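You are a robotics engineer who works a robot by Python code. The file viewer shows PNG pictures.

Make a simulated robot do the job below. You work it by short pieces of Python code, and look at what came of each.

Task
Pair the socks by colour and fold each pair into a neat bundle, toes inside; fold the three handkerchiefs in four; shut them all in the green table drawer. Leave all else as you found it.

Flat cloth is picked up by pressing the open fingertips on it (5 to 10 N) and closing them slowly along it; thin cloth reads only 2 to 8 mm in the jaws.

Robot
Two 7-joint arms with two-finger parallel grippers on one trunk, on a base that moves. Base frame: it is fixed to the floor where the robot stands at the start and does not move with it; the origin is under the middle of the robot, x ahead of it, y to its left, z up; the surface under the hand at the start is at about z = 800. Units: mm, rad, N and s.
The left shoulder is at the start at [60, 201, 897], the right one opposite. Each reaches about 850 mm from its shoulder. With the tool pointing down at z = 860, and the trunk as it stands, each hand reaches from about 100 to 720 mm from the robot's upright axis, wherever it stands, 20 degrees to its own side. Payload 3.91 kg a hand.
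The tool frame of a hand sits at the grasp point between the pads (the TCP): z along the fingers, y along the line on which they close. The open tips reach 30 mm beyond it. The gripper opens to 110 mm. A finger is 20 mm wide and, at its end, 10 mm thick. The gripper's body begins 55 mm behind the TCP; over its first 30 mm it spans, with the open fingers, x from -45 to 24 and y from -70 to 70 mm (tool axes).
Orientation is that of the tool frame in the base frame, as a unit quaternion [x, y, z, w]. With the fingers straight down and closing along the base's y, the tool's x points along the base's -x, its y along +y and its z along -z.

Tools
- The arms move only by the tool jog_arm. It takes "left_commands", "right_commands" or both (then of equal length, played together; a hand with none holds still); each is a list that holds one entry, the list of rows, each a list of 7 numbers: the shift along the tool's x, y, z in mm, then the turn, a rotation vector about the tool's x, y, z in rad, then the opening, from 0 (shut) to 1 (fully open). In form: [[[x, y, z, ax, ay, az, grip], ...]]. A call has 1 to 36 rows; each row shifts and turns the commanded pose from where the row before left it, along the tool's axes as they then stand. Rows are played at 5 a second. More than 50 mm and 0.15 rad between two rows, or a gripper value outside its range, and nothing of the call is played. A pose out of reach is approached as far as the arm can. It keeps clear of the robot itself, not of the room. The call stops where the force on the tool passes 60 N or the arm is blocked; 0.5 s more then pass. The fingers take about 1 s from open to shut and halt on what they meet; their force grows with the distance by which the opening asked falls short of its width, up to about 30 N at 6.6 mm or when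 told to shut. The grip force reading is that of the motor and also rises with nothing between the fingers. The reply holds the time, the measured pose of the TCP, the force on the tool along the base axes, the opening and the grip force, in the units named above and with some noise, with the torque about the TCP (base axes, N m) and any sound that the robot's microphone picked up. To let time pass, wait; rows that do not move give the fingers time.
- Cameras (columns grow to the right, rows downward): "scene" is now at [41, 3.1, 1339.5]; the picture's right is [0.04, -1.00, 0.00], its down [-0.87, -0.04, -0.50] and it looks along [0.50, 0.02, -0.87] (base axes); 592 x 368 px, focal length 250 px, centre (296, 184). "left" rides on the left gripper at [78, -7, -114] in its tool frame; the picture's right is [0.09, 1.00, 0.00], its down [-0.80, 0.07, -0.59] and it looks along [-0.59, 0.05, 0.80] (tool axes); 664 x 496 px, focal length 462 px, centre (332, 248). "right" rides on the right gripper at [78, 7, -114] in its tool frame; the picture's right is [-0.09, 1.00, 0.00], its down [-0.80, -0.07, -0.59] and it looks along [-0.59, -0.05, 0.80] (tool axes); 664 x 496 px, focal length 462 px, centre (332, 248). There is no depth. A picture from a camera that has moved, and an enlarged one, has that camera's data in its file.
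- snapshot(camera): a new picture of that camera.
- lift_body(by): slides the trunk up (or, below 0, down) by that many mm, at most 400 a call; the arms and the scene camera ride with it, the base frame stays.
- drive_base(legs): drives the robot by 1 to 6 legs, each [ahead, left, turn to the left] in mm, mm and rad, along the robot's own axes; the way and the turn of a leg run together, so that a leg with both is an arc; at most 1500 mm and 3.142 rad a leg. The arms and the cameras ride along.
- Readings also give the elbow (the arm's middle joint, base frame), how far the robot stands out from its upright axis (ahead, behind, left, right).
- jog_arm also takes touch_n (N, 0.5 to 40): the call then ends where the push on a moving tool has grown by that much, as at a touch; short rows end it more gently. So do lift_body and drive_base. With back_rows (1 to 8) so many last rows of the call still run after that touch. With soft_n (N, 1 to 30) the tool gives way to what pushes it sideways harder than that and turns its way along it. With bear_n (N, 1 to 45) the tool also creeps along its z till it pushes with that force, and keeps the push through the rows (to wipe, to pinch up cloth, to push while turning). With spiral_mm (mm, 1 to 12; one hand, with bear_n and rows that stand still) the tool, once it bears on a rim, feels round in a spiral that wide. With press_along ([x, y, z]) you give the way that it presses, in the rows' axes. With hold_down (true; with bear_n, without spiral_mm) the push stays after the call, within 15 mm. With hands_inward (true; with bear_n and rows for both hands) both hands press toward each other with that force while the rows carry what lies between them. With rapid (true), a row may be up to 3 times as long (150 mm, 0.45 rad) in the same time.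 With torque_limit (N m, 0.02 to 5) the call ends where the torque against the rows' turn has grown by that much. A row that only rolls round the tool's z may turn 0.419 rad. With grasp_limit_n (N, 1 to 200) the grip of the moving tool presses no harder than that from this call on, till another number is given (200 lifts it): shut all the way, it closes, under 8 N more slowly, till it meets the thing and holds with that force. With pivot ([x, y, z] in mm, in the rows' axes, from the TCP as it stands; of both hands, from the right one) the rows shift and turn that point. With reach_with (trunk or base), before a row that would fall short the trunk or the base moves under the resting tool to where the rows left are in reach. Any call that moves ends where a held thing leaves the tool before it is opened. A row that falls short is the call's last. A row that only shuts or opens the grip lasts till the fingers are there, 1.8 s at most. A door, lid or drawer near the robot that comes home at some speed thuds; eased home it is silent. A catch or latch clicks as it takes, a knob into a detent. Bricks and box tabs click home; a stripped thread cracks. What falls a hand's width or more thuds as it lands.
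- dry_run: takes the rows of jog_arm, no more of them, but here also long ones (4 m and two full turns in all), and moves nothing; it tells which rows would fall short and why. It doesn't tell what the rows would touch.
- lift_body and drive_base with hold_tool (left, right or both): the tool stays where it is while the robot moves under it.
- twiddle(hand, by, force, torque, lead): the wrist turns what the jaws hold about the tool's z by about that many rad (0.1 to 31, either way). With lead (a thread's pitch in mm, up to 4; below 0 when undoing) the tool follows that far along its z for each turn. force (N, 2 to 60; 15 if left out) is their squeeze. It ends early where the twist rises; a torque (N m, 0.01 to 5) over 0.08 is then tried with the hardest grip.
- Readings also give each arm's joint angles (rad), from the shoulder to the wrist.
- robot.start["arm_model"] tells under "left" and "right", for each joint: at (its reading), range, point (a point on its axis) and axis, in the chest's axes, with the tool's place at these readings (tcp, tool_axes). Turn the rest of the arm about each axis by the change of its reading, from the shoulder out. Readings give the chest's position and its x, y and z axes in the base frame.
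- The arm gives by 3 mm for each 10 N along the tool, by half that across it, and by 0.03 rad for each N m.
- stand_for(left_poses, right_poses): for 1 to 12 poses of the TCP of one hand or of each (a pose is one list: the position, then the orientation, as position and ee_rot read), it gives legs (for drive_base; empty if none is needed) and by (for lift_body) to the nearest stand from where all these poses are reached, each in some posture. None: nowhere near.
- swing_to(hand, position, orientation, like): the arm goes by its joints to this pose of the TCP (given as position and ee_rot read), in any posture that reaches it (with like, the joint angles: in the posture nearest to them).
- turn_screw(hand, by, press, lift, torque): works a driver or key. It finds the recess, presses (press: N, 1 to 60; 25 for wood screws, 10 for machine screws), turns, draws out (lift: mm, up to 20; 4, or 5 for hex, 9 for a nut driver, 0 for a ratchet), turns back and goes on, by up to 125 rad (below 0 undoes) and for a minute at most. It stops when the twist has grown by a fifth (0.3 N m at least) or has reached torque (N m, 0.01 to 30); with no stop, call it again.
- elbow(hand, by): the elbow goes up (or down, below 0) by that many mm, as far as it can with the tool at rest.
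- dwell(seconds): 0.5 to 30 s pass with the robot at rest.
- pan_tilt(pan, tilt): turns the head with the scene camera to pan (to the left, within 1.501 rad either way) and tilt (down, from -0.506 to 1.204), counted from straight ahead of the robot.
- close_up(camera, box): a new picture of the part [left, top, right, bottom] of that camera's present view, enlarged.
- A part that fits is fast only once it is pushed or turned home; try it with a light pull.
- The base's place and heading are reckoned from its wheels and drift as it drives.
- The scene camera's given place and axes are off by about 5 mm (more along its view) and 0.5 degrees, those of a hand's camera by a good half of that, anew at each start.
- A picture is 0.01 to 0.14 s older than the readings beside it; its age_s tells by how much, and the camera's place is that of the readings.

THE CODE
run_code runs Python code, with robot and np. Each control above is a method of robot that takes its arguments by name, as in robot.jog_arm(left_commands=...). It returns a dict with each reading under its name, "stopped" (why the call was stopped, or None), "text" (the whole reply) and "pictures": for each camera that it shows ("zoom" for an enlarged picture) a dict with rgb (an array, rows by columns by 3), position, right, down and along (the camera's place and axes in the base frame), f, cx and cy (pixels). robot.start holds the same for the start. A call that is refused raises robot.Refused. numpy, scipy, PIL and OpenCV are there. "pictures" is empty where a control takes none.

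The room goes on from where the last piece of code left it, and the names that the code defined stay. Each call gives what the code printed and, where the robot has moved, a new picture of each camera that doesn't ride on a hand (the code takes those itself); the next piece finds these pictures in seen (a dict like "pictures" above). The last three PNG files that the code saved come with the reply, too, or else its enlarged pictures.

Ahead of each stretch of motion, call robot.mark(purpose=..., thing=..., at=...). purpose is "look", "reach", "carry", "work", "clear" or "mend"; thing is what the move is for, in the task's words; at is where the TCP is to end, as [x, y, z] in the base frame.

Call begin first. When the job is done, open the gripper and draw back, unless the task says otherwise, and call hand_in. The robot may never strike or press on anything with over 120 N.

Request:
begin()

```text
The code runs in /workdir/runs/start0.
time_s: 0.0
left_position: [408.6, 178.3, 928.1]
left_ee_rot: [-0.001, 1.0, 0.0, 0.001]
left_ft_force: [0.0, 0.0, 0.0]
left_ft_torque: [0.0, 0.0, 0.0]
left_grip_width: 110.0
left_gripper_force: 0.0
left_joint angles: [-0.269, 0.213, 0.024, 1.737, -0.353, 1.309, 0.407]
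left_elbow: [129.0, 297.0, 1214.0]
right_position: [543.1, -128.5, 872.9]
right_ee_rot: [0.002, 1.0, -0.001, 0.0]
right_ft_force: [0.0, 0.0, 0.0]
right_ft_torque: [0.0, 0.0, 0.0]
right_grip_width: 110.0
right_gripper_force: 0.1
right_joint angles: [-0.237, 0.67, 0.047, 1.29, -0.382, 1.3, 0.405]
right_elbow: [264.0, -246.0, 1162.0]
trunk travel left (down, up): [-341.0, 249.0]
robot x, y, heading: [-1.6, -2.2, -0.001]
stands out: [590.0, 290.0, 370.0, 320.0]
chest position: [1.7, 0.2, 896.5]
chest axes: [[1.0, 0.0, -0.0019], [0.0, 1.0, -0.0002], [0.0019, 0.0002, 1.0]]
head pan, tilt: [0.042, 1.047]
at 0 s; pictures: scene
```

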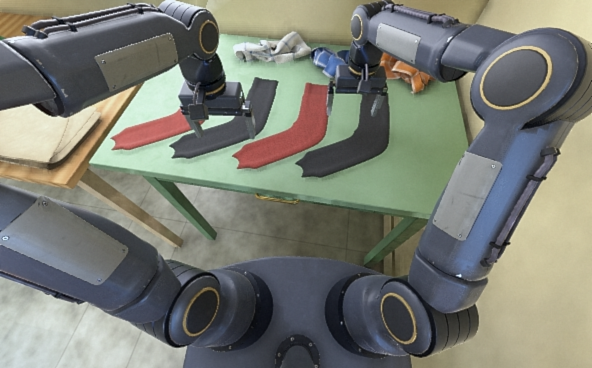

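```python
from PIL import Image
import json
print(robot.start.keys())
for k,v in robot.start.items():
    if k not in ('pictures','text','arm_model'): print(k,v)
print(robot.start['arm_model'])
def save(p,name,scale=1):
    im=Image.fromarray(np.asarray(p['rgb']).astype(np.uint8))
    if scale!=1: im=im.resize((int(im.width*scale),int(im.height*scale)),Image.LANCZOS)
    im.save(name)
r=robot.snapshot(camera='left'); pl=r['pictures']['left']; save(pl,'l.png')
r=robot.snapshot(camera='right'); pr=r['pictures']['right']; save(pr,'r.png')
r=robot.close_up(camera='scene',box=[60,0,500,260]); z=r['pictures']['zoom']; save(z,'z.png')
print({k:v for k,v in z.items() if k!='rgb'}, z['rgb'].shape)
print({k:v for k,v in pl.items() if k!='rgb'})
```

```text
dict_keys(['stopped', 'text', 'time_s', 'left_position', 'left_ee_rot', 'left_ft_force', 'left_ft_torque', 'left_grip_width', 'left_gripper_force', 'left_joint angles', 'left_elbow', 'right_position', 'right_ee_rot', 'right_ft_force', 'right_ft_torque', 'right_grip_width', 'right_gripper_force', 'right_joint angles', 'right_elbow', 'trunk travel left (down, up)', 'robot x, y, heading', 'stands out', 'chest position', 'chest axes', 'head pan, tilt', 'pictures', 'arm_model'])
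stopped None
time_s 0.0
left_position [408.6, 178.3, 928.1]
left_ee_rot [-0.001, 1.0, 0.0, 0.001]
left_ft_force [0.0, 0.0, 0.0]
left_ft_torque [0.0, 0.0, 0.0]
left_grip_width 110.0
left_gripper_force 0.0
left_joint angles [-0.269, 0.213, 0.024, 1.737, -0.353, 1.309, 0.407]
left_elbow [129.0, 297.0, 1214.0]
right_position [543.1, -128.5, 872.9]
right_ee_rot [0.002, 1.0, -0.001, 0.0]
right_ft_force [0.0, 0.0, 0.0]
right_ft_torque [0.0, 0.0, 0.0]
right_grip_width 110.0
right_gripper_force 0.1
right_joint angles [-0.237, 0.67, 0.047, 1.29, -0.382, 1.3, 0.405]
right_elbow [264.0, -246.0, 1162.0]
trunk travel left (down, up) [-341.0, 249.0]
robot x, y, heading [-1.6, -2.2, -0.001]
stands out [590.0, 290.0, 370.0, 320.0]
chest position [1.7, 0.2, 896.5]
chest axes [[1.0, 0.0, -0.0019], [0.0, 1.0, -0.0002], [0.0019, 0.0002, 1.0]]
head pan, tilt [0.042, 1.047]
{'left': {'at': [-0.26913, 0.21223, 0.02443, 1.7373, -0.35291, 1.30987, 0.40649], 'range': [[-2.25147, 2.25147], [-1.46608, 2.05949], [-2.56563, 2.56563], [0.03491, 2.6529], [-2.86234, 2.86234], [-2.00713, 2.00713], [-3.00197, 3.00197]], 'point': [[58.6, 146.1, -150.8], [58.3, 201.2, 0.4], [78.7, 229.9, 95.5], [126.3, 296.7, 317.4], [215.1, 258.7, 292.1], [403.8, 178.0, 238.5], [404.2, 178.0, 168.5]], 'axis': [[-0.0018, 0.3427, 0.9394], [0.2665, 0.9056, -0.3299], [-0.2013, -0.2824, -0.9379], [0.2894, 0.8976, -0.3324], [-0.8895, 0.3805, 0.253], [0.3938, 0.9192, 0.0021], [-0.0056, 0.0002, 1.0]], 'slides': [False, False, False, False, False, False, False], 'tcp': [405.0, 178.0, 33.5], 'tool_axes': [[-1.0, -0.0018, -0.0056], [-0.0018, 1.0, -0.0002], [0.0056, -0.0002, -1.0]]}, 'right': {'at': [-0.23824, 0.6709, 0.04695, 1.29032, -0.38258, 1.29957, 0.40509], 'range': [[-2.25147, 2.25147], [-1.46608, 2.05949], [-2.56563, 2.56563],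 [0.03491, 2.6529], [-2.86234, 2.86234], [-2.00713, 2.00713], [-3.00197, 3.00197]], 'point': [[58.6, -146.4, -150.9], [58.3, -201.6, 0.3], [119.4, -214.8, 80.1], [262.0, -245.8, 266.4], [350.6, -208.3, 239.9], [538.9, -128.4, 183.6], [539.2, -128.6, 113.6]], 'axis': [[0.0018, 0.3431, -0.9393], [-0.2366, 0.9128, 0.3329], [0.6027, -0.1309, 0.7872], [-0.2721, 0.8936, 0.357], [0.8877, 0.3763, -0.2653], [-0.3911, 0.9203, -0.0032], [0.0038, -0.0019, -1.0]], 'slides': [False, False, False, False, False, False, False], 'tcp': [539.7, -128.8, -21.4], 'tool_axes': [[-1.0, 0.0033, -0.0038], [0.0033, 1.0, -0.0019], [0.0038, -0.0019, -1.0]]}}
{'position': array([  41. ,    3.1, 1339.5]), 'right': array([ 4.270e-02, -9.991e-01,  1.000e-04]), 'down': array([-0.8663, -0.0371, -0.4981]), 'along': array([ 0.4976,  0.0212, -0.8671]), 'f': 336.3, 'cx': 317.5, 'cy': 247.6, 'age_s': 0.096} (368, 592, 3)
{'position': array([ 329.9,  170.4, 1041.7]), 'right': array([-0.0894,  0.996 , -0.0011]), 'down': array([0.7995, 0.0724, 0.5963]), 'along': array([ 0.5941,  0.0524, -0.8027]), 'f': 461.5, 'cx': 332.0, 'cy': 248.0, 'age_s': 0.107}
at 0 s; pictures: l.png, r.png, z.png
```

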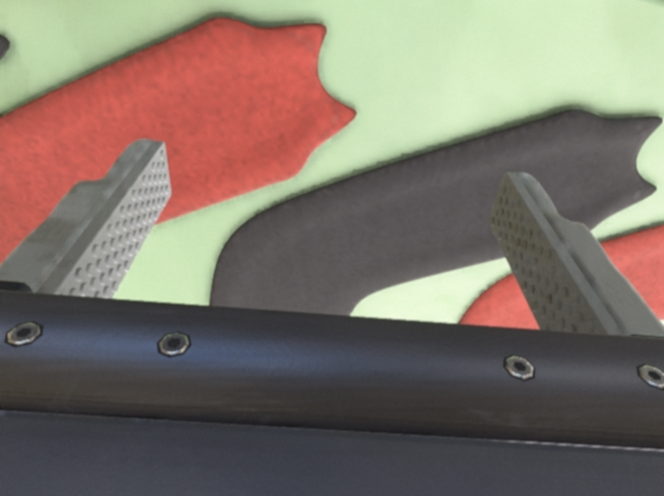

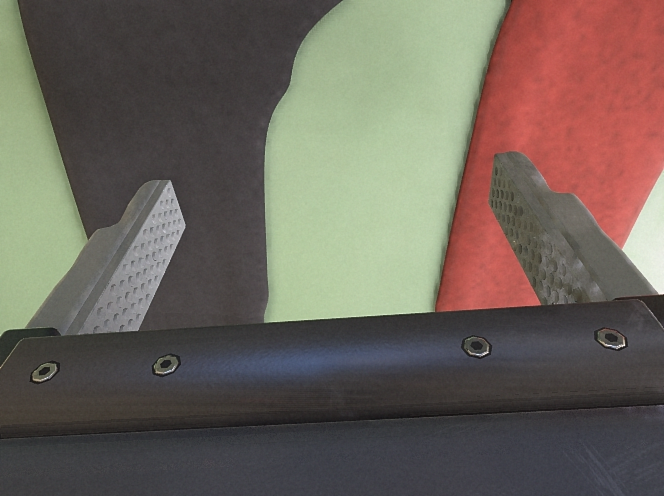

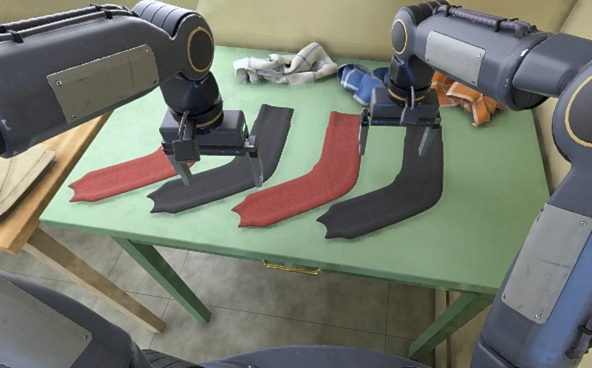

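```python
import cv2
from scipy.spatial.transform import Rotation as R
def ray(p,u,v):
    d=np.asarray(p['along'])+np.asarray(p['right'])*(u-p['cx'])/p['f']+np.asarray(p['down'])*(v-p['cy'])/p['f']
    return np.asarray(p['position'],float),d
def onz(p,u,v,z=800):
    o,d=ray(p,u,v); return o+d*(z-o[2])/d[2]
def proj(p,X):
    X=np.asarray(X,float)-np.asarray(p['position']); w=X@np.asarray(p['along'])
    return np.stack([p['cx']+p['f']*(X@np.asarray(p['right']))/w, p['cy']+p['f']*(X@np.asarray(p['down']))/w],-1)
def topview(p,x0,x1,y0,y1,z=800,s=1.5,grid=50):
    # up = +x, left=+y
    H=int((x1-x0)*s);W=int((y1-y0)*s)
    xs=x1-(np.arange(H)+.5)/s; ys=y1-(np.arange(W)+.5)/s
    X=np.stack([np.repeat(xs[:,None],W,1),np.repeat(ys[None],H,0),np.full((H,W),z)],-1)
    uv=proj(p,X).astype(np.float32)
    im=cv2.remap(np.asarray(p['rgb']).astype(np.uint8),uv[...,0],uv[...,1],cv2.INTER_CUBIC)
    im=np.ascontiguousarray(im)
    if grid:
        ov=im.copy()
        for x in range(int(np.ceil(x0/grid))*grid,int(x1)+1,grid):
            r_=int((x1-x)*s); cv2.line(ov,(0,r_),(W,r_),(255,255,0),1)
        for y in range(int(np.ceil(y0/grid))*grid,int(y1)+1,grid):
            c=int((y1-y)*s); cv2.line(ov,(c,0),(c,H),(255,255,0),1)
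        im=cv2.addWeighted(ov,.35,im,.65,0)
        for x in range(int(np.ceil(x0/grid))*grid,int(x1)+1,grid):
            cv2.putText(im,str(x),(2,int((x1-x)*s)-2),cv2.FONT_HERSHEY_SIMPLEX,.4,(0,0,255),1)
        for y in range(int(np.ceil(y0/grid))*grid,int(y1)+1,grid):
            cv2.putText(im,str(y),(int((y1-y)*s)+2,H-4),cv2.FONT_HERSHEY_SIMPLEX,.4,(0,0,255),1)
    return im
def sv(im,name): Image.fromarray(im).save(name)
sc=robot.snapshot(camera='scene')['pictures']['scene']
sv(topview(sc,200,1000,-550,650,s=1.0),'top.png')
z=robot.close_up(camera='scene',box=[215,10,455,130])['pictures']['zoom']; save(z,'z1.png',2)
z=robot.close_up(camera='scene',box=[200,160,360,260])['pictures']['zoom']; save(z,'z2.png',2)
```

```text
at 0 s; pictures: top.png, z1.png, z2.png
```

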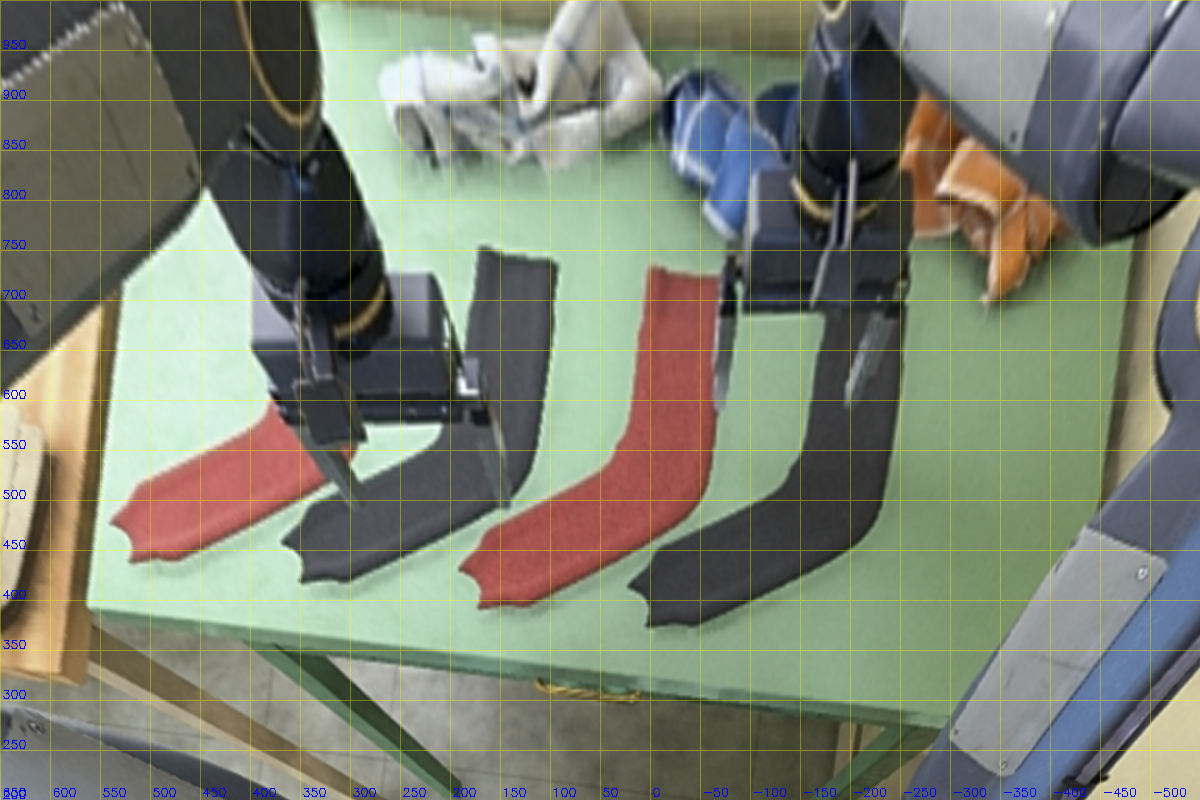

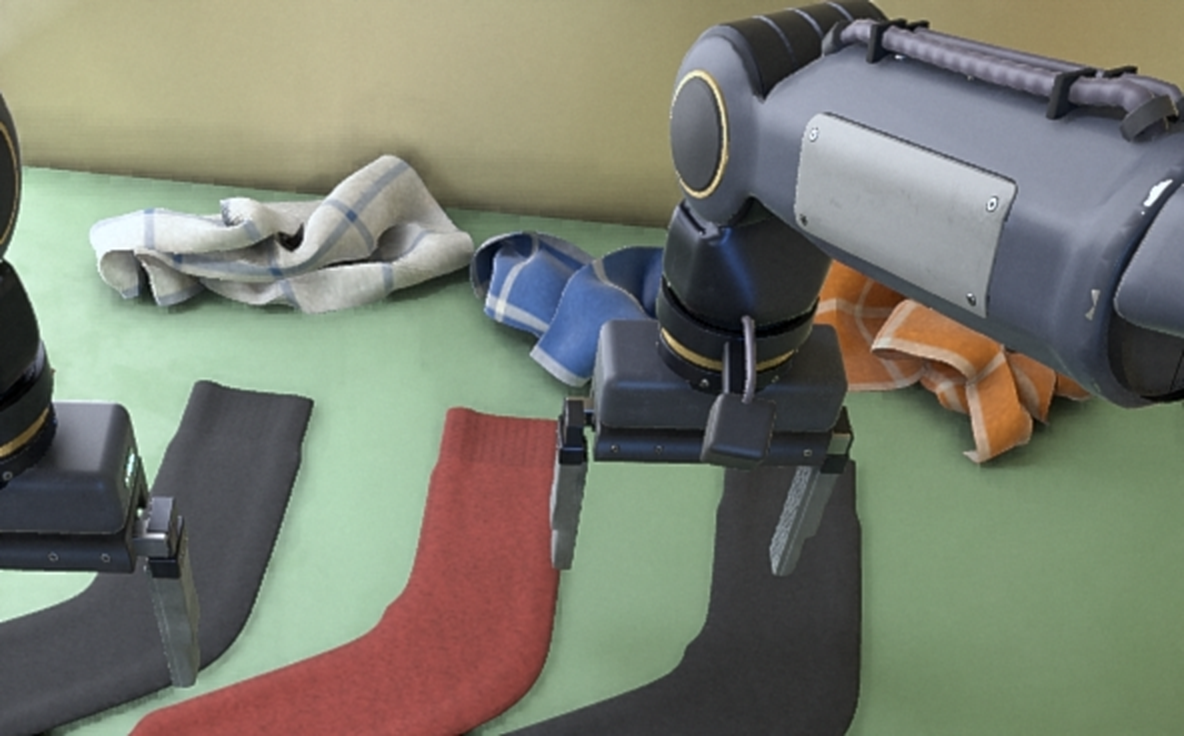

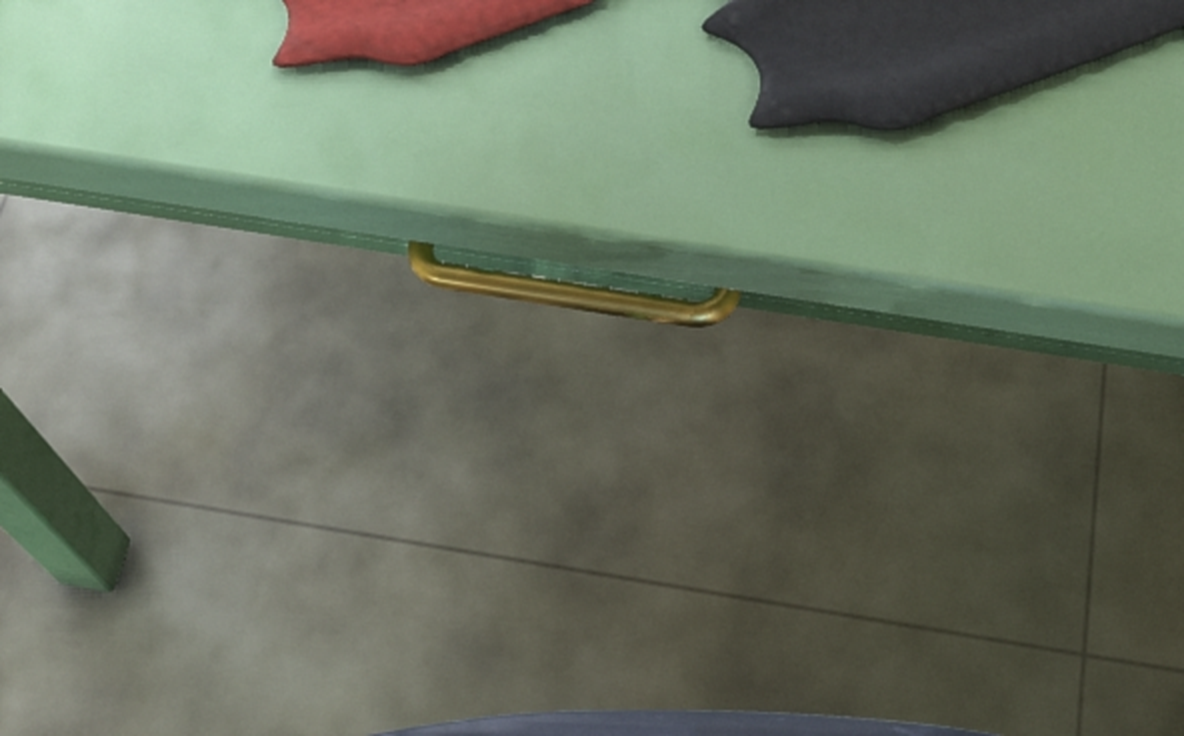

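```python
import time
z=robot.close_up(camera='scene',box=[130,218,450,368])['pictures']['zoom']; save(z,'z1.png',2)
z=robot.close_up(camera='scene',box=[80,60,290,190])['pictures']['zoom']; save(z,'z2.png',2); zA=z
z=robot.close_up(camera='scene',box=[220,70,410,190])['pictures']['zoom']; save(z,'z3.png',2); zB=z
# triangulate table height: toe tips seen in scene and left camera
def tri(ps):
    A=np.zeros((3,3));b=np.zeros(3)
    for p,u,v in ps:
        o,d=ray(p,u,v); d=d/np.linalg.norm(d); M=np.eye(3)-np.outer(d,d); A+=M;b+=M@o
    X=np.linalg.solve(A,b)
    return X,[np.round(proj(p,X)-[u,v],1) for p,u,v in ps]
for uv in [(356,114),(325,27),(655,188),(660,119)]: print(onz(pl,*uv).round())
```

```text
[418. 191. 800.]
[377. 171. 800.]
[447. 373. 800.]
[406. 355. 800.]
at 0 s; pictures: z1.png, z2.png, z3.png
```

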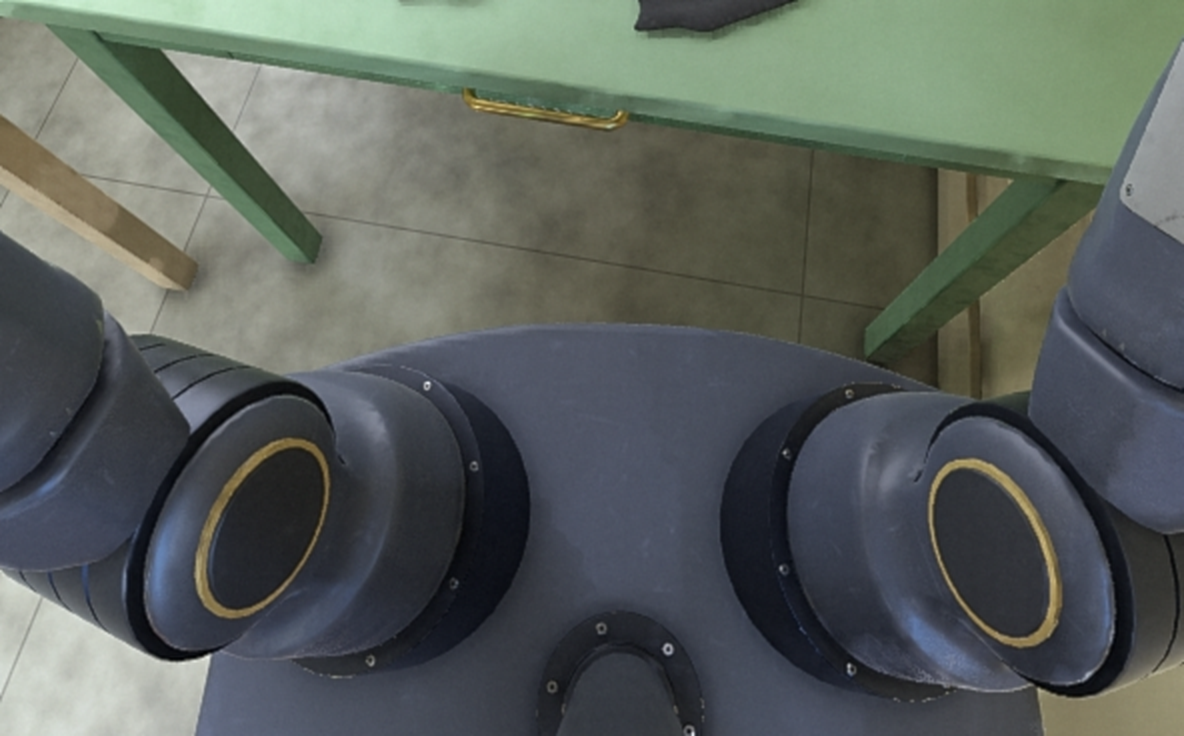

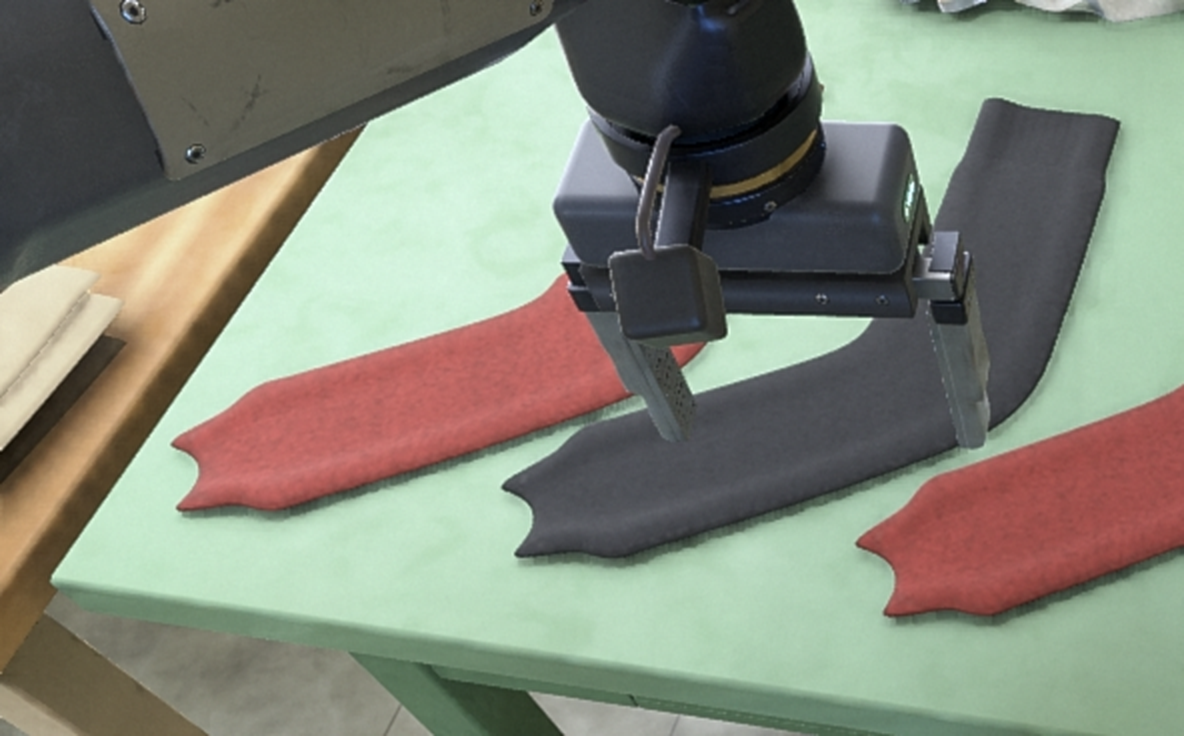

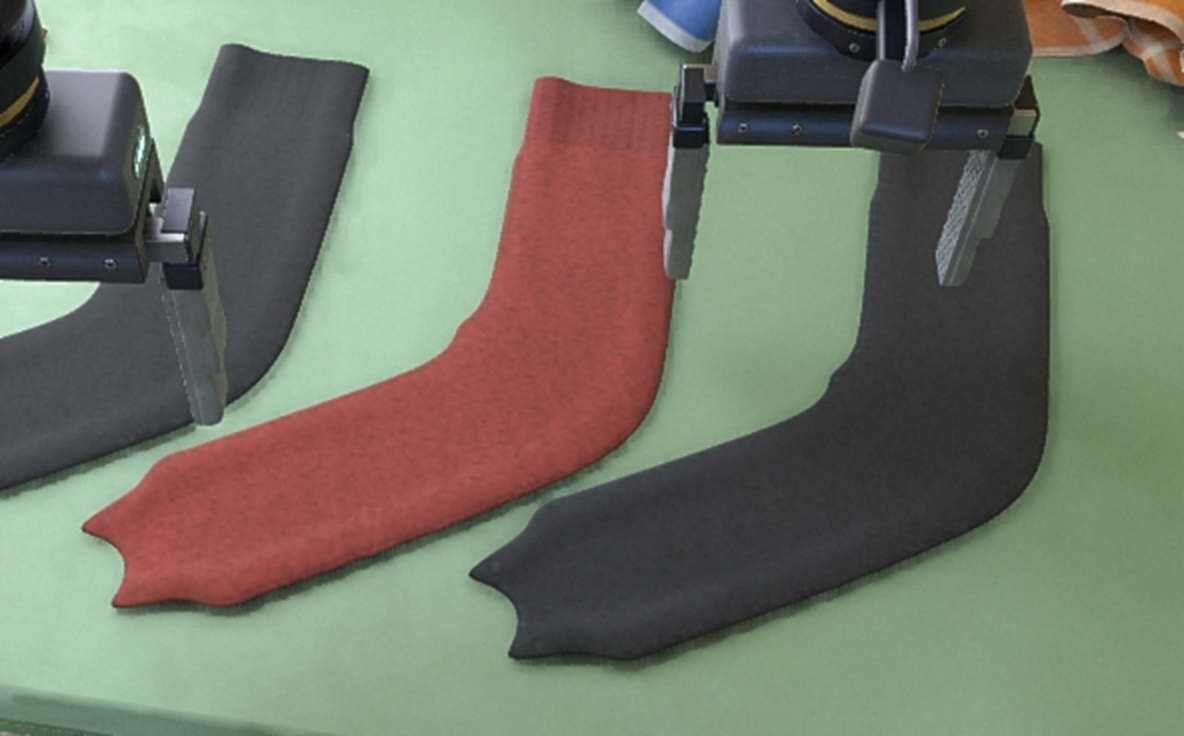

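```python
print(tri([(zB,83/2,527/2),(pl,356,114)]))
print(tri([(zB,113/2,605/2),(pl,325,27)]))
print(tri([(zA,502/2,487/2),(pl,655,188)]))
print(tri([(zA,515/2,556/2),(pl,661,119)]))
print(tri([(zB,470/2,574/2),(pl,9,44)]))
z=robot.close_up(camera='scene',box=[130,218,450,368])['pictures']['zoom']
print({k:v for k,v in z.items() if k!='rgb'})
for zz in (800,790):
  print(zz,[onz(z,u/2,v/2,zz).round() for u,v in [(10,8),(600,88),(1090,153)]], onz(zA,52/2,580/2,zz).round(), onz(zA,365/2,124/2,zz).round())
print('legs',onz(z,312/2,262/2,0).round(),onz(z,868/2,360/2,0).round(),'skirt',onz(z,937/2,180/2,0).round(),onz(z,939/2,385/2,0).round())
print('chest',[onz(z,610/2,324/2,zz).round() for zz in (760,700,300)])
print(robot.start['text'])
```

```text
(array([414.30714258, 186.6853874 , 817.48449436]), [array([-3.7,  2.3]), array([-6.2,  4.1])])
(array([375.75464267, 167.89494414, 818.02265884]), [array([-4.1,  2.3]), array([-7.2,  4.6])])
(array([432.228433  , 347.51815223, 830.07900579]), [array([-0.5, -0.4]), array([-0.8, -0.7])])
(array([397.58219035, 333.89478189, 825.93219269]), [array([-1.4, -0.8]), array([-2.5, -1.4])])
(array([398.34300791,  22.46759874, 813.52082642]), [array([-2.3,  4.2]), array([-4.2,  7.4])])
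{'position': array([  41. ,    3.1, 1339.5]), 'right': array([ 4.270e-02, -9.991e-01,  1.000e-04]), 'down': array([-0.8663, -0.0371, -0.4981]), 'along': array([ 0.4976,  0.0212, -0.8671]), 'f': 462.4, 'cx': 307.1, 'cy': 27.6, 'age_s': 0.096}
800 [array([370., 436., 800.]), array([325.,  25., 800.]), array([ 292., -288.,  800.])] [392. 560. 800.] [713. 524. 800.]
790 [array([376., 444., 790.]), array([331.,  25., 790.]), array([ 297., -294.,  790.])] [398. 570. 790.] [725. 534. 790.]
legs [438. 468.   0.] [ 332. -341.    0.] skirt [ 608. -474.    0.] [ 302. -437.    0.]
chest [array([182.,  12., 760.]), array([196.,  13., 700.]), array([293.,  18., 300.])]
time_s: 0.0
left_position: [408.6, 178.3, 928.1]
left_ee_rot: [-0.001, 1.0, 0.0, 0.001]
left_ft_force: [0.0, 0.0, 0.0]
left_ft_torque: [0.0, 0.0, 0.0]
left_grip_width: 110.0
left_gripper_force: 0.0
left_joint angles: [-0.269, 0.213, 0.024, 1.737, -0.353, 1.309, 0.407]
left_elbow: [129.0, 297.0, 1214.0]
right_position: [543.1, -128.5, 872.9]
right_ee_rot: [0.002, 1.0, -0.001, 0.0]
right_ft_force: [0.0, 0.0, 0.0]
right_ft_torque: [0.0, 0.0, 0.0]
right_grip_width: 110.0
right_gripper_force: 0.1
right_joint angles: [-0.237, 0.67, 0.047, 1.29, -0.382, 1.3, 0.405]
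right_elbow: [264.0, -246.0, 1162.0]
trunk travel left (down, up): [-341.0, 249.0]
robot x, y, heading: [-1.6, -2.2, -0.001]
stands out: [590.0, 290.0, 370.0, 320.0]
chest position: [1.7, 0.2, 896.5]
chest axes: [[1.0, 0.0, -0.0019], [0.0, 1.0, -0.0002], [0.0019, 0.0002, 1.0]]
head pan, tilt: [0.042, 1.047]
at 0 s; pictures: 011_zoom.png
```

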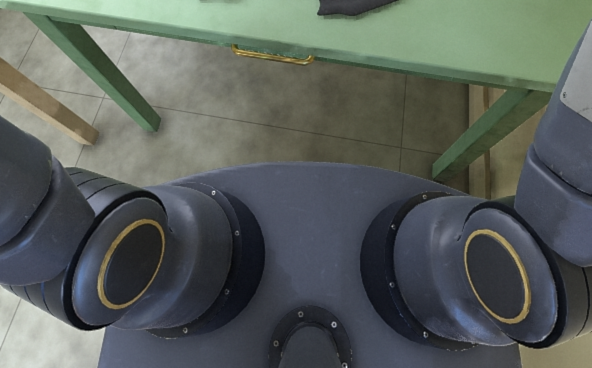

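```python
S=robot.start
def pose(r,h): return np.array(r[h+'_position'],float), R.from_quat(r[h+'_ee_rot'])
def tipcorners(r,h):
    p,q=pose(r,h); w=r[h+'_grip_width']/2
    return np.array([p+q.apply([sx*10,sy*(w+t),30]) for sy in(-1,1) for sx,t in((-1,0),(1,0),(1,10),(-1,10))])
def overlay(p,pts,sc=2,col=(255,0,255)):
    im=np.array(Image.fromarray(np.asarray(p['rgb']).astype(np.uint8)).resize((int(p['rgb'].shape[1]*sc),int(p['rgb'].shape[0]*sc)),Image.LANCZOS))
    for u,v in proj(p,pts)*sc: cv2.circle(im,(int(round(u)),int(round(v))),2,col,-1)
    return im
z1=robot.close_up(camera='scene',box=[175,90,275,152])['pictures']['zoom']
z2=robot.close_up(camera='scene',box=[305,70,405,132])['pictures']['zoom']
sv(overlay(z1,tipcorners(S,'left')),'z1.png'); sv(overlay(z2,tipcorners(S,'right')),'z2.png')
sv(np.hstack([overlay(pl,tipcorners(S,'left'),1),overlay(pr,tipcorners(S,'right'),1)]),'z3.png')
print(z1['f'],z2['f'])
```

```text
1479.7 1479.7
at 0 s; pictures: z1.png, z2.png, z3.png
```

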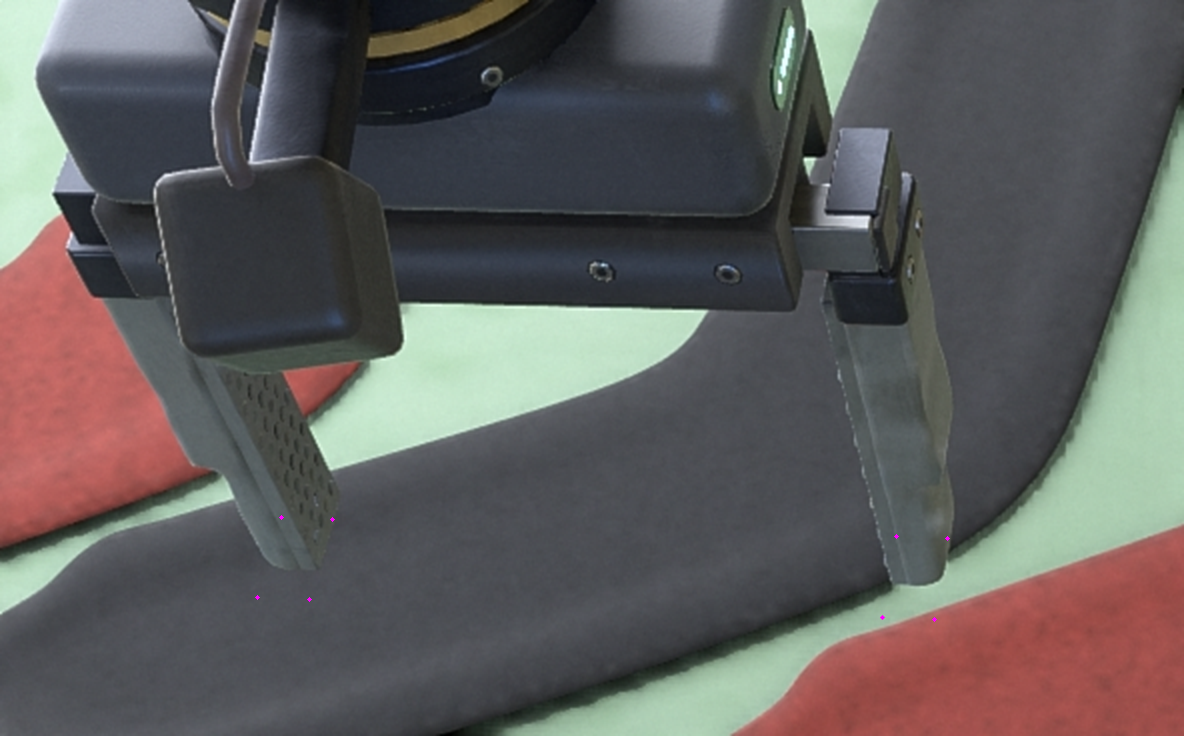

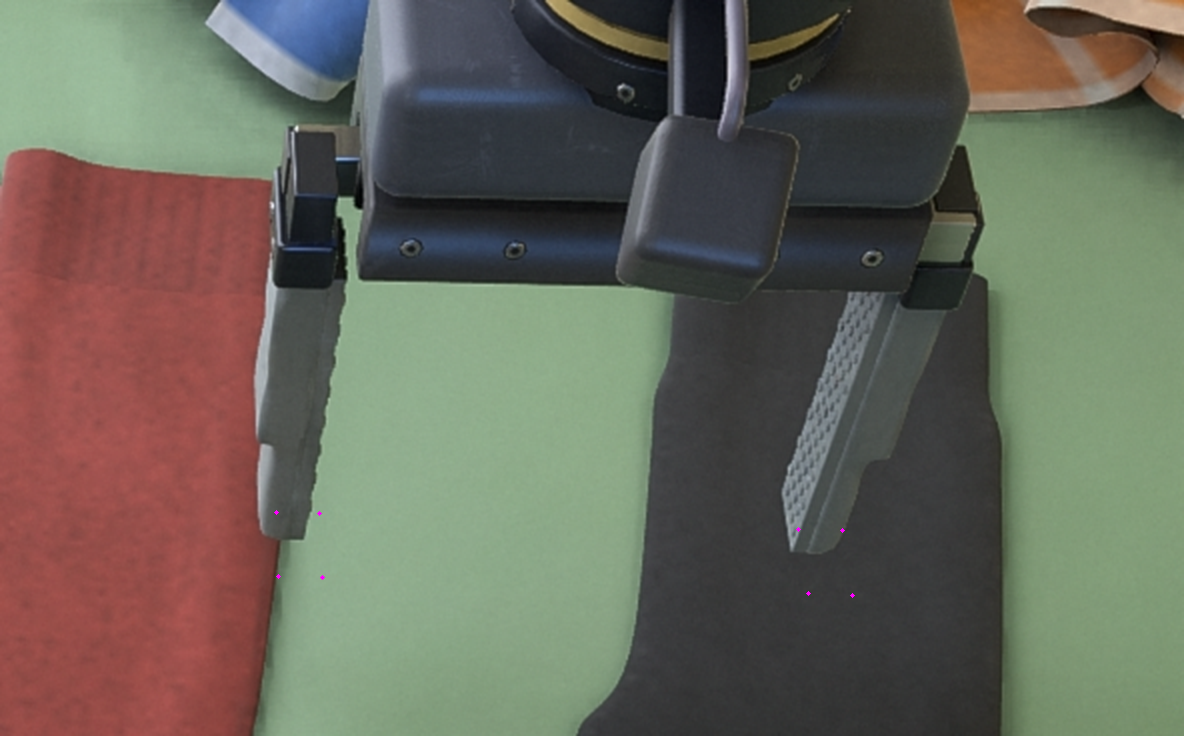

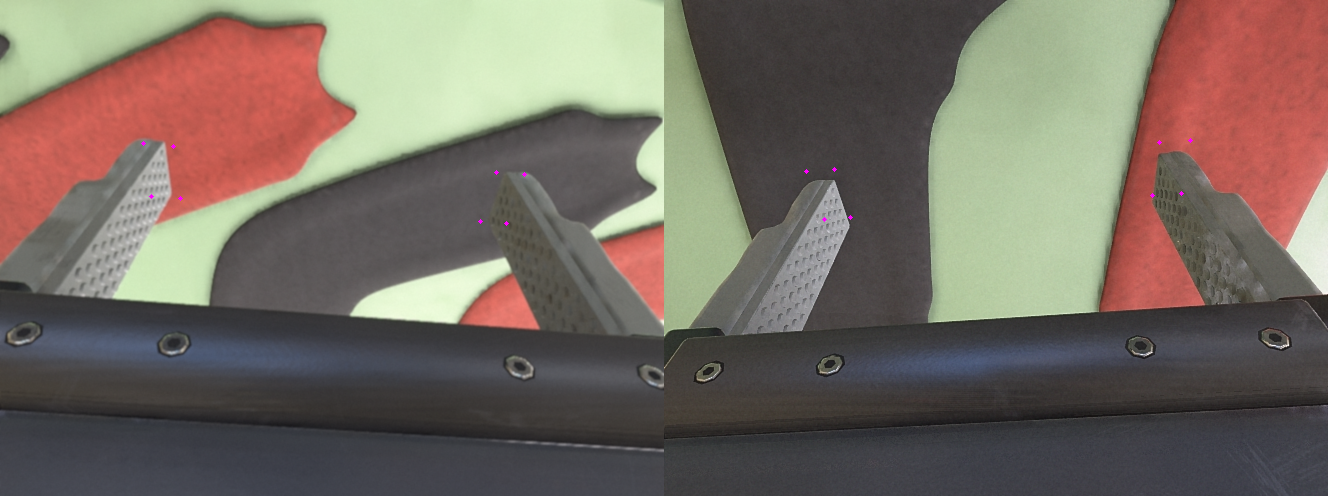

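```python
from scipy.optimize import least_squares
CAL={'scene':np.zeros(6),'left':np.zeros(6),'right':np.zeros(6)}
def corr(p,c):
    B=np.array([p['right'],p['down'],p['along']],float).T
    U,_,Vt=np.linalg.svd(B); B=U@Vt
    B2=B@R.from_rotvec(c[3:]).as_matrix()
    q=dict(p); q['position']=np.asarray(p['position'])+B@c[:3]; q['right'],q['down'],q['along']=B2.T
    return q
def tipc(r,h,sy,sx):
    p,q=pose(r,h); return p+q.apply([sx*9,sy*r[h+'_grip_width']/2,29.5])
KNOWN=[('scene',z1,318/2,570/2,tipc(S,'left',1,1)),('scene',z1,893/2,584/2,tipc(S,'left',-1,1)),('scene',z1,339/2,500/2,tipc(S,'left',1,-1)),
('scene',z2,305/2,540/2,tipc(S,'right',1,1)),('scene',z2,792/2,552/2,tipc(S,'right',-1,1)),('scene',z2,782/2,492/2,tipc(S,'right',-1,-1)),
('left',pl,164,142,tipc(S,'left',-1,1)),('left',pl,171,192,tipc(S,'left',-1,-1)),('left',pl,505,173,tipc(S,'left',1,1)),('left',pl,491,214,tipc(S,'left',1,-1)),
('right',pr,169,181,tipc(S,'right',-1,1)),('right',pr,186,225,tipc(S,'right',-1,-1)),('right',pr,495,153,tipc(S,'right',1,1)),('right',pr,490,202,tipc(S,'right',1,-1))]
TIES=[[('scene',zB,83/2,527/2),('left',pl,356,114)],[('scene',zB,113/2,605/2),('left',pl,325,27)],[('scene',zA,502/2,487/2),('left',pl,655,188)],[('scene',zA,515/2,556/2),('left',pl,661,119)],[('scene',zB,470/2,574/2),('left',pl,9,44)]]
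def calibrate():
    names=['scene','left','right']
    def res(x):
        C={n:x[6*i:6*i+6]*[1,1,1,.001,.001,.001] for i,n in enumerate(names)}
        out=[]
        for n in names:
            k=1 if n=='scene' else .6
            out+=list(C[n]/(k*np.array([4,4,9,.007,.007,.007])))
        for n,p,u,v,X in KNOWN:
            q=corr(p,C[n]); d=np.linalg.norm(X-q['position']); out+=list((proj(q,X)-[u,v])*d/q['f']/0.8)
        zs=[]
        for t in TIES:
            ps=[(corr(p,C[n]),u,v) for n,p,u,v in t]; X,_=tri(ps); zs.append(X[2])
            for q,u,v in ps: out+=list((proj(q,X)-[u,v])*np.linalg.norm(X-q['position'])/q['f']/0.8)
        res.zs=zs
        out+=list((np.array(zs[:5])-np.mean(zs[:5]))/1.5)
        return np.array(out)
    s=least_squares(res,np.zeros(18))
    for i,n in enumerate(names): CAL[n]=s.x[6*i:6*i+6]*[1,1,1,.001,.001,.001]
    res(s.x); print(s.x.reshape(3,6).round(1),s.fun[18:].round(1),np.round(res.zs,1))
calibrate()
def cam(n): return corr(robot.snapshot(camera=n)['pictures'][n],CAL[n])
def zoom(box,n='scene'): return corr(robot.close_up(camera=n,box=[int(b) for b in box])['pictures']['zoom'],CAL[n])
```

```text
[[-2.1  3.4 -8.4 -7.6  2.9  9.7]
 [-0.2  0.3  8.3 -1.4 -0.1 -1.8]
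 [-0.  -2.8  0.5  1.5 -0.3  1.2]] [ 0.5  0.1 -1.6 -0.2  0.2 -0.3  1.5 -0.2 -0.4 -0.4 -0.   0.5  0.4 -0.1
  0.3 -0.2  0.2 -1.3 -0.7  1.1  0.5 -0.2 -0.6 -0.4  0.3  0.6 -0.2 -0.4
 -0.3  0.2 -0.4  0.2 -0.2  0.1 -0.3  0.2  0.   0.   0.   0.  -0.1 -0.
 -0.1 -0.  -0.1  0.1 -0.1  0.1  0.1  0.7  0.3 -0.7 -0.3] [800.2 801.1 800.5 798.9 799.6]
at 0 s; pictures: none, as the robot has not moved
```

```python
ZT=797.
zc=zoom([130,218,450,368]); a=zoom([80,60,290,190]); b=zoom([220,70,410,190])
E=np.array([onz(zc,u/2,v/2,ZT) for u,v in [(10,8),(600,88),(1090,153)]]+[onz(a,52/2,580/2,ZT)])
print(E.round())
k=np.polyfit(E[:,1],E[:,0],1); TH=-np.arctan(k[0]); print(k,np.degrees(TH))
U=np.array([np.cos(TH),np.sin(TH),0]);V=np.array([-np.sin(TH),np.cos(TH),0]);ZU=np.array([0,0,1.])
O=E[3]-500*V; O[2]=0; print(O)
def T(u,v,z): return O+u*U+v*V+z*ZU
def Ti(X): X=np.asarray(X,float)-O; return np.stack([X@U,X@V,X[...,2]],-1)
def px(p,u,v,z=None): return Ti(onz(p,u,v,ZT+3 if z is None else z))
def top(ps,u0,u1,v0,v1,z=None,s=1.5,grid=50,pts=None):
    z=ZT+3 if z is None else z
    if isinstance(ps,dict): ps=[ps]
    H=int((u1-u0)*s);W=int((v1-v0)*s)
    us=u1-(np.arange(H)+.5)/s; vs=v1-(np.arange(W)+.5)/s
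    X=O+us[:,None,None]*U+vs[None,:,None]*V+z*ZU
    im=np.zeros((H,W,3),np.uint8)
    for p in ps:
        uv=(proj(p,X)-.5).astype(np.float32); h,w=p['rgb'].shape[:2]
        m=(uv[...,0]>=0)&(uv[...,0]<w-1)&(uv[...,1]>=0)&(uv[...,1]<h-1)&(((X-p['position'])@p['along'])>0)
        t=cv2.remap(np.asarray(p['rgb']).astype(np.uint8),uv[...,0],uv[...,1],cv2.INTER_CUBIC); im[m]=t[m]
    if grid:
        ov=im.copy()
        gu=range(int(np.ceil(u0/grid))*grid,int(u1)+1,grid); gv=range(int(np.ceil(v0/grid))*grid,int(v1)+1,grid)
        for x in gu: r_=int((u1-x)*s); cv2.line(ov,(0,r_),(W,r_),(255,255,0),1)
        for y in gv: c=int((v1-y)*s); cv2.line(ov,(c,0),(c,H),(255,255,0),1)
        im=cv2.addWeighted(ov,.3,im,.7,0)
        for x in gu: cv2.putText(im,str(x),(2,int((u1-x)*s)-2),cv2.FONT_HERSHEY_SIMPLEX,.42,(0,0,255),1)
        for y in gv: cv2.putText(im,str(y),(int((v1-y)*s)+2,H-4),cv2.FONT_HERSHEY_SIMPLEX,.42,(0,0,255),1)
    if pts is not None:
        for q in pts: cv2.circle(im,(int((v1-q[1])*s),int((u1-q[0])*s)),3,(255,0,255),-1)
    return im
def mosaic(u0,u1,v0,v1,z=None,s=1.5,grid=50,pts=None,tile=(148,92)):
    sc=cam('scene'); z_=ZT if z is None else z
    c=proj(sc,np.array([T(u,v,z_) for u in(u0,u1) for v in(v0,v1)]))
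    x0,y0=np.clip(c.min(0),0,[592,368]); x1,y1=np.clip(c.max(0),0,[592,368])
    ps=[sc]
    for xx in np.arange(x0,x1,tile[0]-4):
        for yy in np.arange(y0,y1,tile[1]-4):
            xa=min(xx,592-tile[0]);ya=min(yy,368-tile[1]); ps.append(zoom([xa,ya,xa+tile[0],ya+tile[1]]))
    mosaic.ps=ps
    return top(ps,u0,u1,v0,v1,z,s,grid,pts)
sv(mosaic(-50,700,-550,560,s=1.2),'top.png')
print('robot',Ti([0,0,0]))
```

```text
[[ 368.  441.  797.]
 [ 318.   25.  797.]
 [ 281. -291.  797.]
 [ 391.  566.  797.]]
[1.25736777e-01 3.15786152e+02] -7.1665773370197385
[328.32190953  70.29526689   0.        ]
robot [-316.98729261 -110.70572318    0.        ]
at 0 s; pictures: top.png
```

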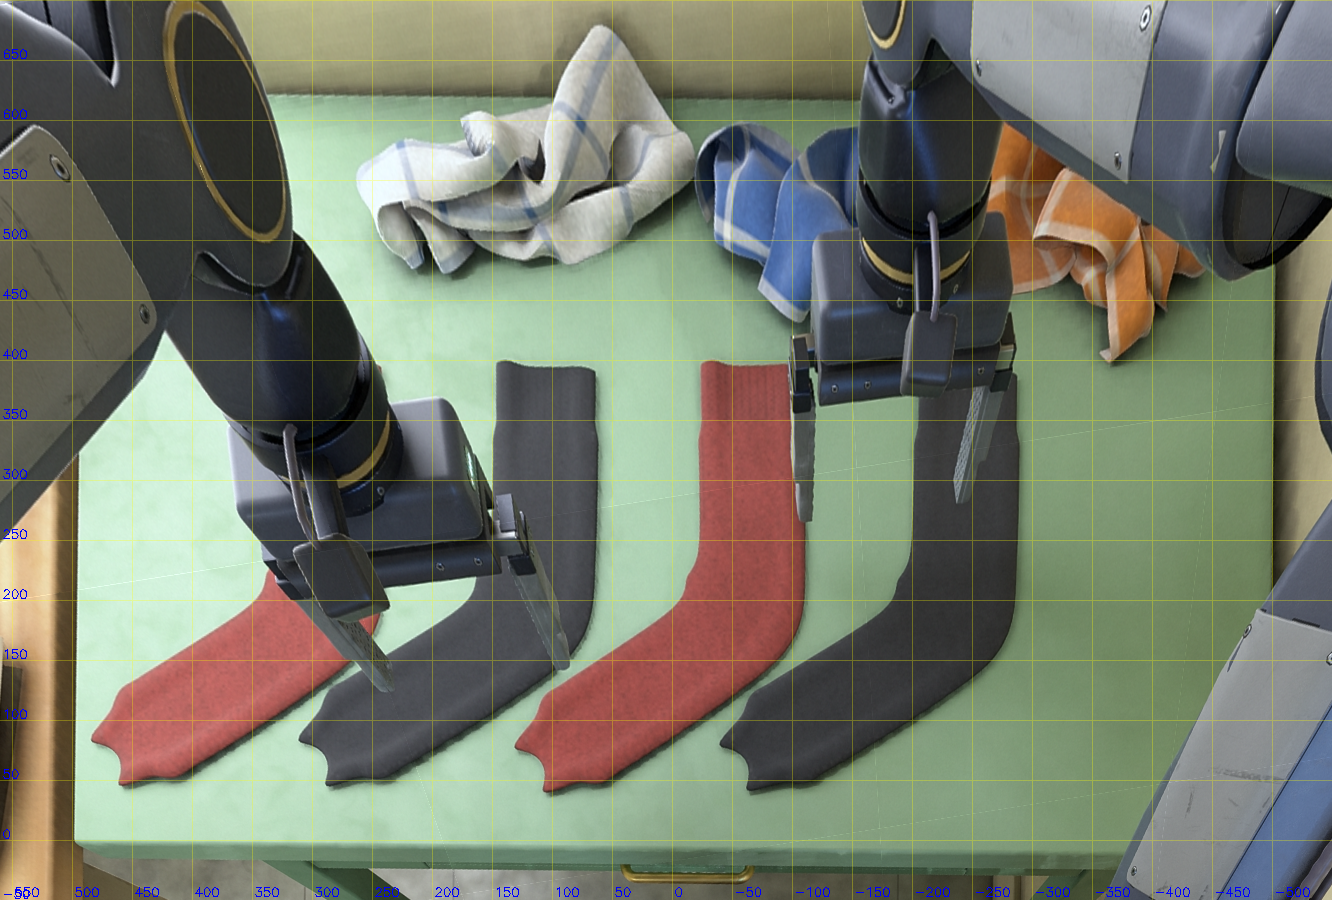

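```python
from scipy.spatial.transform import Slerp
from scipy.interpolate import PchipInterpolator
R0=R.from_quat([0,1,0,0])
last=dict(S); GR={'left':110.,'right':110.}
def upd(r):
    for k,v in r.items():
        if k!='pictures': last[k]=v
    return r
def ori(yaw=0,tilt=0,az=0):
    # yaw about vertical (deg, table frame); fingers lean by tilt deg toward azimuth az (deg, table frame)
    a=np.radians(az)+TH
    ax=np.array([np.sin(a),-np.cos(a),0])
    return R.from_rotvec(ax*np.radians(tilt))*R.from_rotvec([0,0,TH+np.radians(yaw)])*R0
def tip(h):
    p,q=pose(last,h); return Ti(p+q.apply([0,0,30]))
def rot(h): return pose(last,h)[1]
def st():
    for h in('left','right'):
        F=np.array(last[h+'_ft_force']); q=rot(h)
        print(h,'tip',tip(h).round(1),'z',np.round([q.apply([0,0,1])@a for a in(U,V,ZU)],2),'w',last[h+'_grip_width'],'gf',last[h+'_gripper_force'],'F',F,'elb',Ti(last[h+'_elbow']).round(),'q',np.round(last[h+'_joint angles'],2))
    print('t',last['time_s'],'stopped',last['stopped'],'out',last['stands out'],'base',Ti(list(last['robot x, y, heading'][:2])+[0]).round(),'chest z',last['chest position'][2])
def plan(W,step=45,astep=.13,smooth=True):
    # W: {hand:[(tip(u,v,z) or None, Rot or None, grip mm or None[, min rows]),...]}
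    K={}
    for h,ws in W.items():
        P=[tip(h)];Q=[rot(h)];G=[GR[h]];M=[]
        for w in ws:
            P.append(P[-1] if w[0] is None else np.array(w[0],float)); Q.append(Q[-1] if w[1] is None else w[1]); G.append(G[-1] if w[2] is None else w[2]); M.append(w[3] if len(w)>3 else 1)
        K[h]=(np.array(P),Q,G,M)
    n=len(next(iter(W.values())))
    N=[]
    for i in range(n):
        m=1
        for h,(P,Q,G,M) in K.items():
            d=np.linalg.norm((T(*P[i+1])-Q[i+1].apply([0,0,30]))-(T(*P[i])-Q[i].apply([0,0,30])))
            m=max(m,M[i],int(np.ceil(d/step)),int(np.ceil((Q[i].inv()*Q[i+1]).magnitude()/astep)))
        N.append(m)
    while True:
        t=np.r_[0,np.cumsum(N)]; ts=np.arange(t[-1]+1); out={}; bad=set()
        for h,(P,Q,G,M) in K.items():
            PP=PchipInterpolator(t,P)(ts) if smooth and n>1 else np.stack([np.interp(ts,t,P[:,k]) for k in range(3)],1)
            QQ=Slerp(t,R.concatenate(Q))(ts); GG=np.interp(ts,t,G)
            X=np.array([T(*p) for p in PP])-QQ.apply([0,0,30]); rows=[]
            for j in range(1,len(ts)):
                d=QQ[j-1].inv().apply(X[j]-X[j-1]); a=(QQ[j-1].inv()*QQ[j]).as_rotvec()
                if np.linalg.norm(d)>49.5: bad.add(int(np.searchsorted(t,j)-1))
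                rows.append([*map(float,d),*map(float,a),float(np.clip(GG[j]/110,0,1))])
            out[h]=rows
        if not bad: return out
        for i in bad: N[i]+=1
def play(rows,**kw):
    n=len(next(iter(rows.values()))); k=int(np.ceil(n/36)); sz=int(np.ceil(n/k))
    for i in range(0,n,sz):
        r=upd(robot.jog_arm(**{h+'_commands':[v[i:i+sz]] for h,v in rows.items()},**kw))
        for h,v in rows.items(): GR[h]=v[i:i+sz][-1][6]*110
        if r['stopped']: print('STOP',r['stopped']); break
    return r
def go(left=None,right=None,step=45,astep=.13,smooth=True,**kw):
    W={h:w for h,w in(('left',left),('right',right)) if w}
    return play(plan(W,step,astep,smooth),**kw)
def dry(left=None,right=None,step=45,astep=.13):
    W={h:w for h,w in(('left',left),('right',right)) if w}
    rows=plan(W,step,astep); n=len(next(iter(rows.values())))
    if n>36:
        rows=plan({h:[w[:3] for w in ws] for h,ws in W.items()},step,astep); n=len(next(iter(rows.values())))
    if n>36:
        k=int(np.ceil(n/36))
        for h in rows:
            new=[]
            for i in range(0,n,k):
                p=np.zeros(3);q=R.identity()
                for r_ in rows[h][i:i+k]: p=p+q.apply(r_[:3]); q=q*R.from_rotvec(r_[3:6])
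                new.append([*map(float,p),*map(float,q.as_rotvec()),r_[6]])
            rows[h]=new
    r=robot.dry_run(**{h+'_commands':[v] for h,v in rows.items()}); print(n,'rows:',r['text']); return r
def mark(purpose,thing,p): robot.mark(purpose=purpose,thing=thing,at=[float(x) for x in T(*p)+[0,0,30]])
def drive_to(u,v,hd=0,**kw):
    x,y,h=last['robot x, y, heading']; tg=T(u,v,0); dth=TH+np.radians(hd)-h
    d=R.from_rotvec([0,0,-(h+dth/2)]).apply(tg-[x,y,0])
    r=upd(robot.drive_base(legs=[[float(d[0]),float(d[1]),float(dth)]],**kw)); print(r['stopped']); return r
print('wood leg',px(zc,190/2,288/2,0).round(),'green legs',px(zc,312/2,262/2,0).round(),px(zc,868/2,360/2,0).round(),'skirt',px(zc,939/2,385/2,0).round())
mark('reach','red sock',(95,75,810))
upd(robot.lift_body(by=80))
drive_to(-258,215)
st()
```

```text
wood leg [-18. 572.   0.] green legs [ 47. 408.   0.] [  34. -410.    0.] skirt [  16. -508.    0.]
None
left tip [152.4 408.  978. ] z [ 0. -0. -1.] w 110.0 gf 0.0 F [-0.1 -0.1  0. ] elb [-127.  527. 1293.] q [-0.26  0.21  0.03  1.74 -0.35  1.31  0.41]
right tip [286.7 100.9 923. ] z [-0. -0. -1.] w 110.0 gf 0.1 F [-0.1  0.  -0.2] elb [   8.  -15. 1242.] q [-0.24  0.67  0.05  1.29 -0.38  1.3   0.4 ]
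t 4.1 stopped None out [590.0, 290.0, 370.0, 320.0] base [-256.  230.    0.] chest z 976.2
at 4 s; pictures: scene
```

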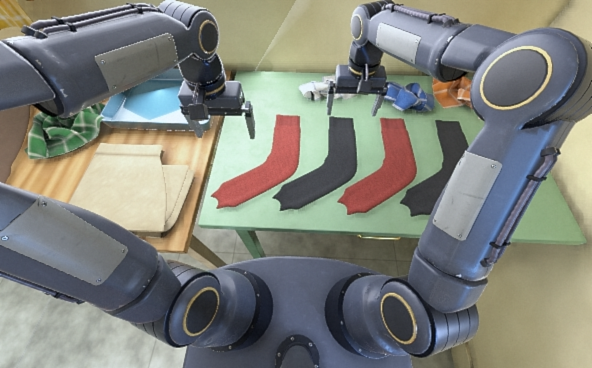

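```python
sv(mosaic(-50,700,-550,560,s=1.2),'top.png')
z=zoom([285,60,485,130]); save(z,'z1.png',2)
z=zoom([10,60,230,250]); save(z,'z2.png',2)
print(last['robot x, y, heading'],TH)
```

```text
[103.2, 330.4, -0.125] -0.12508037062980173
at 4 s; pictures: top.png, z1.png, z2.png
```

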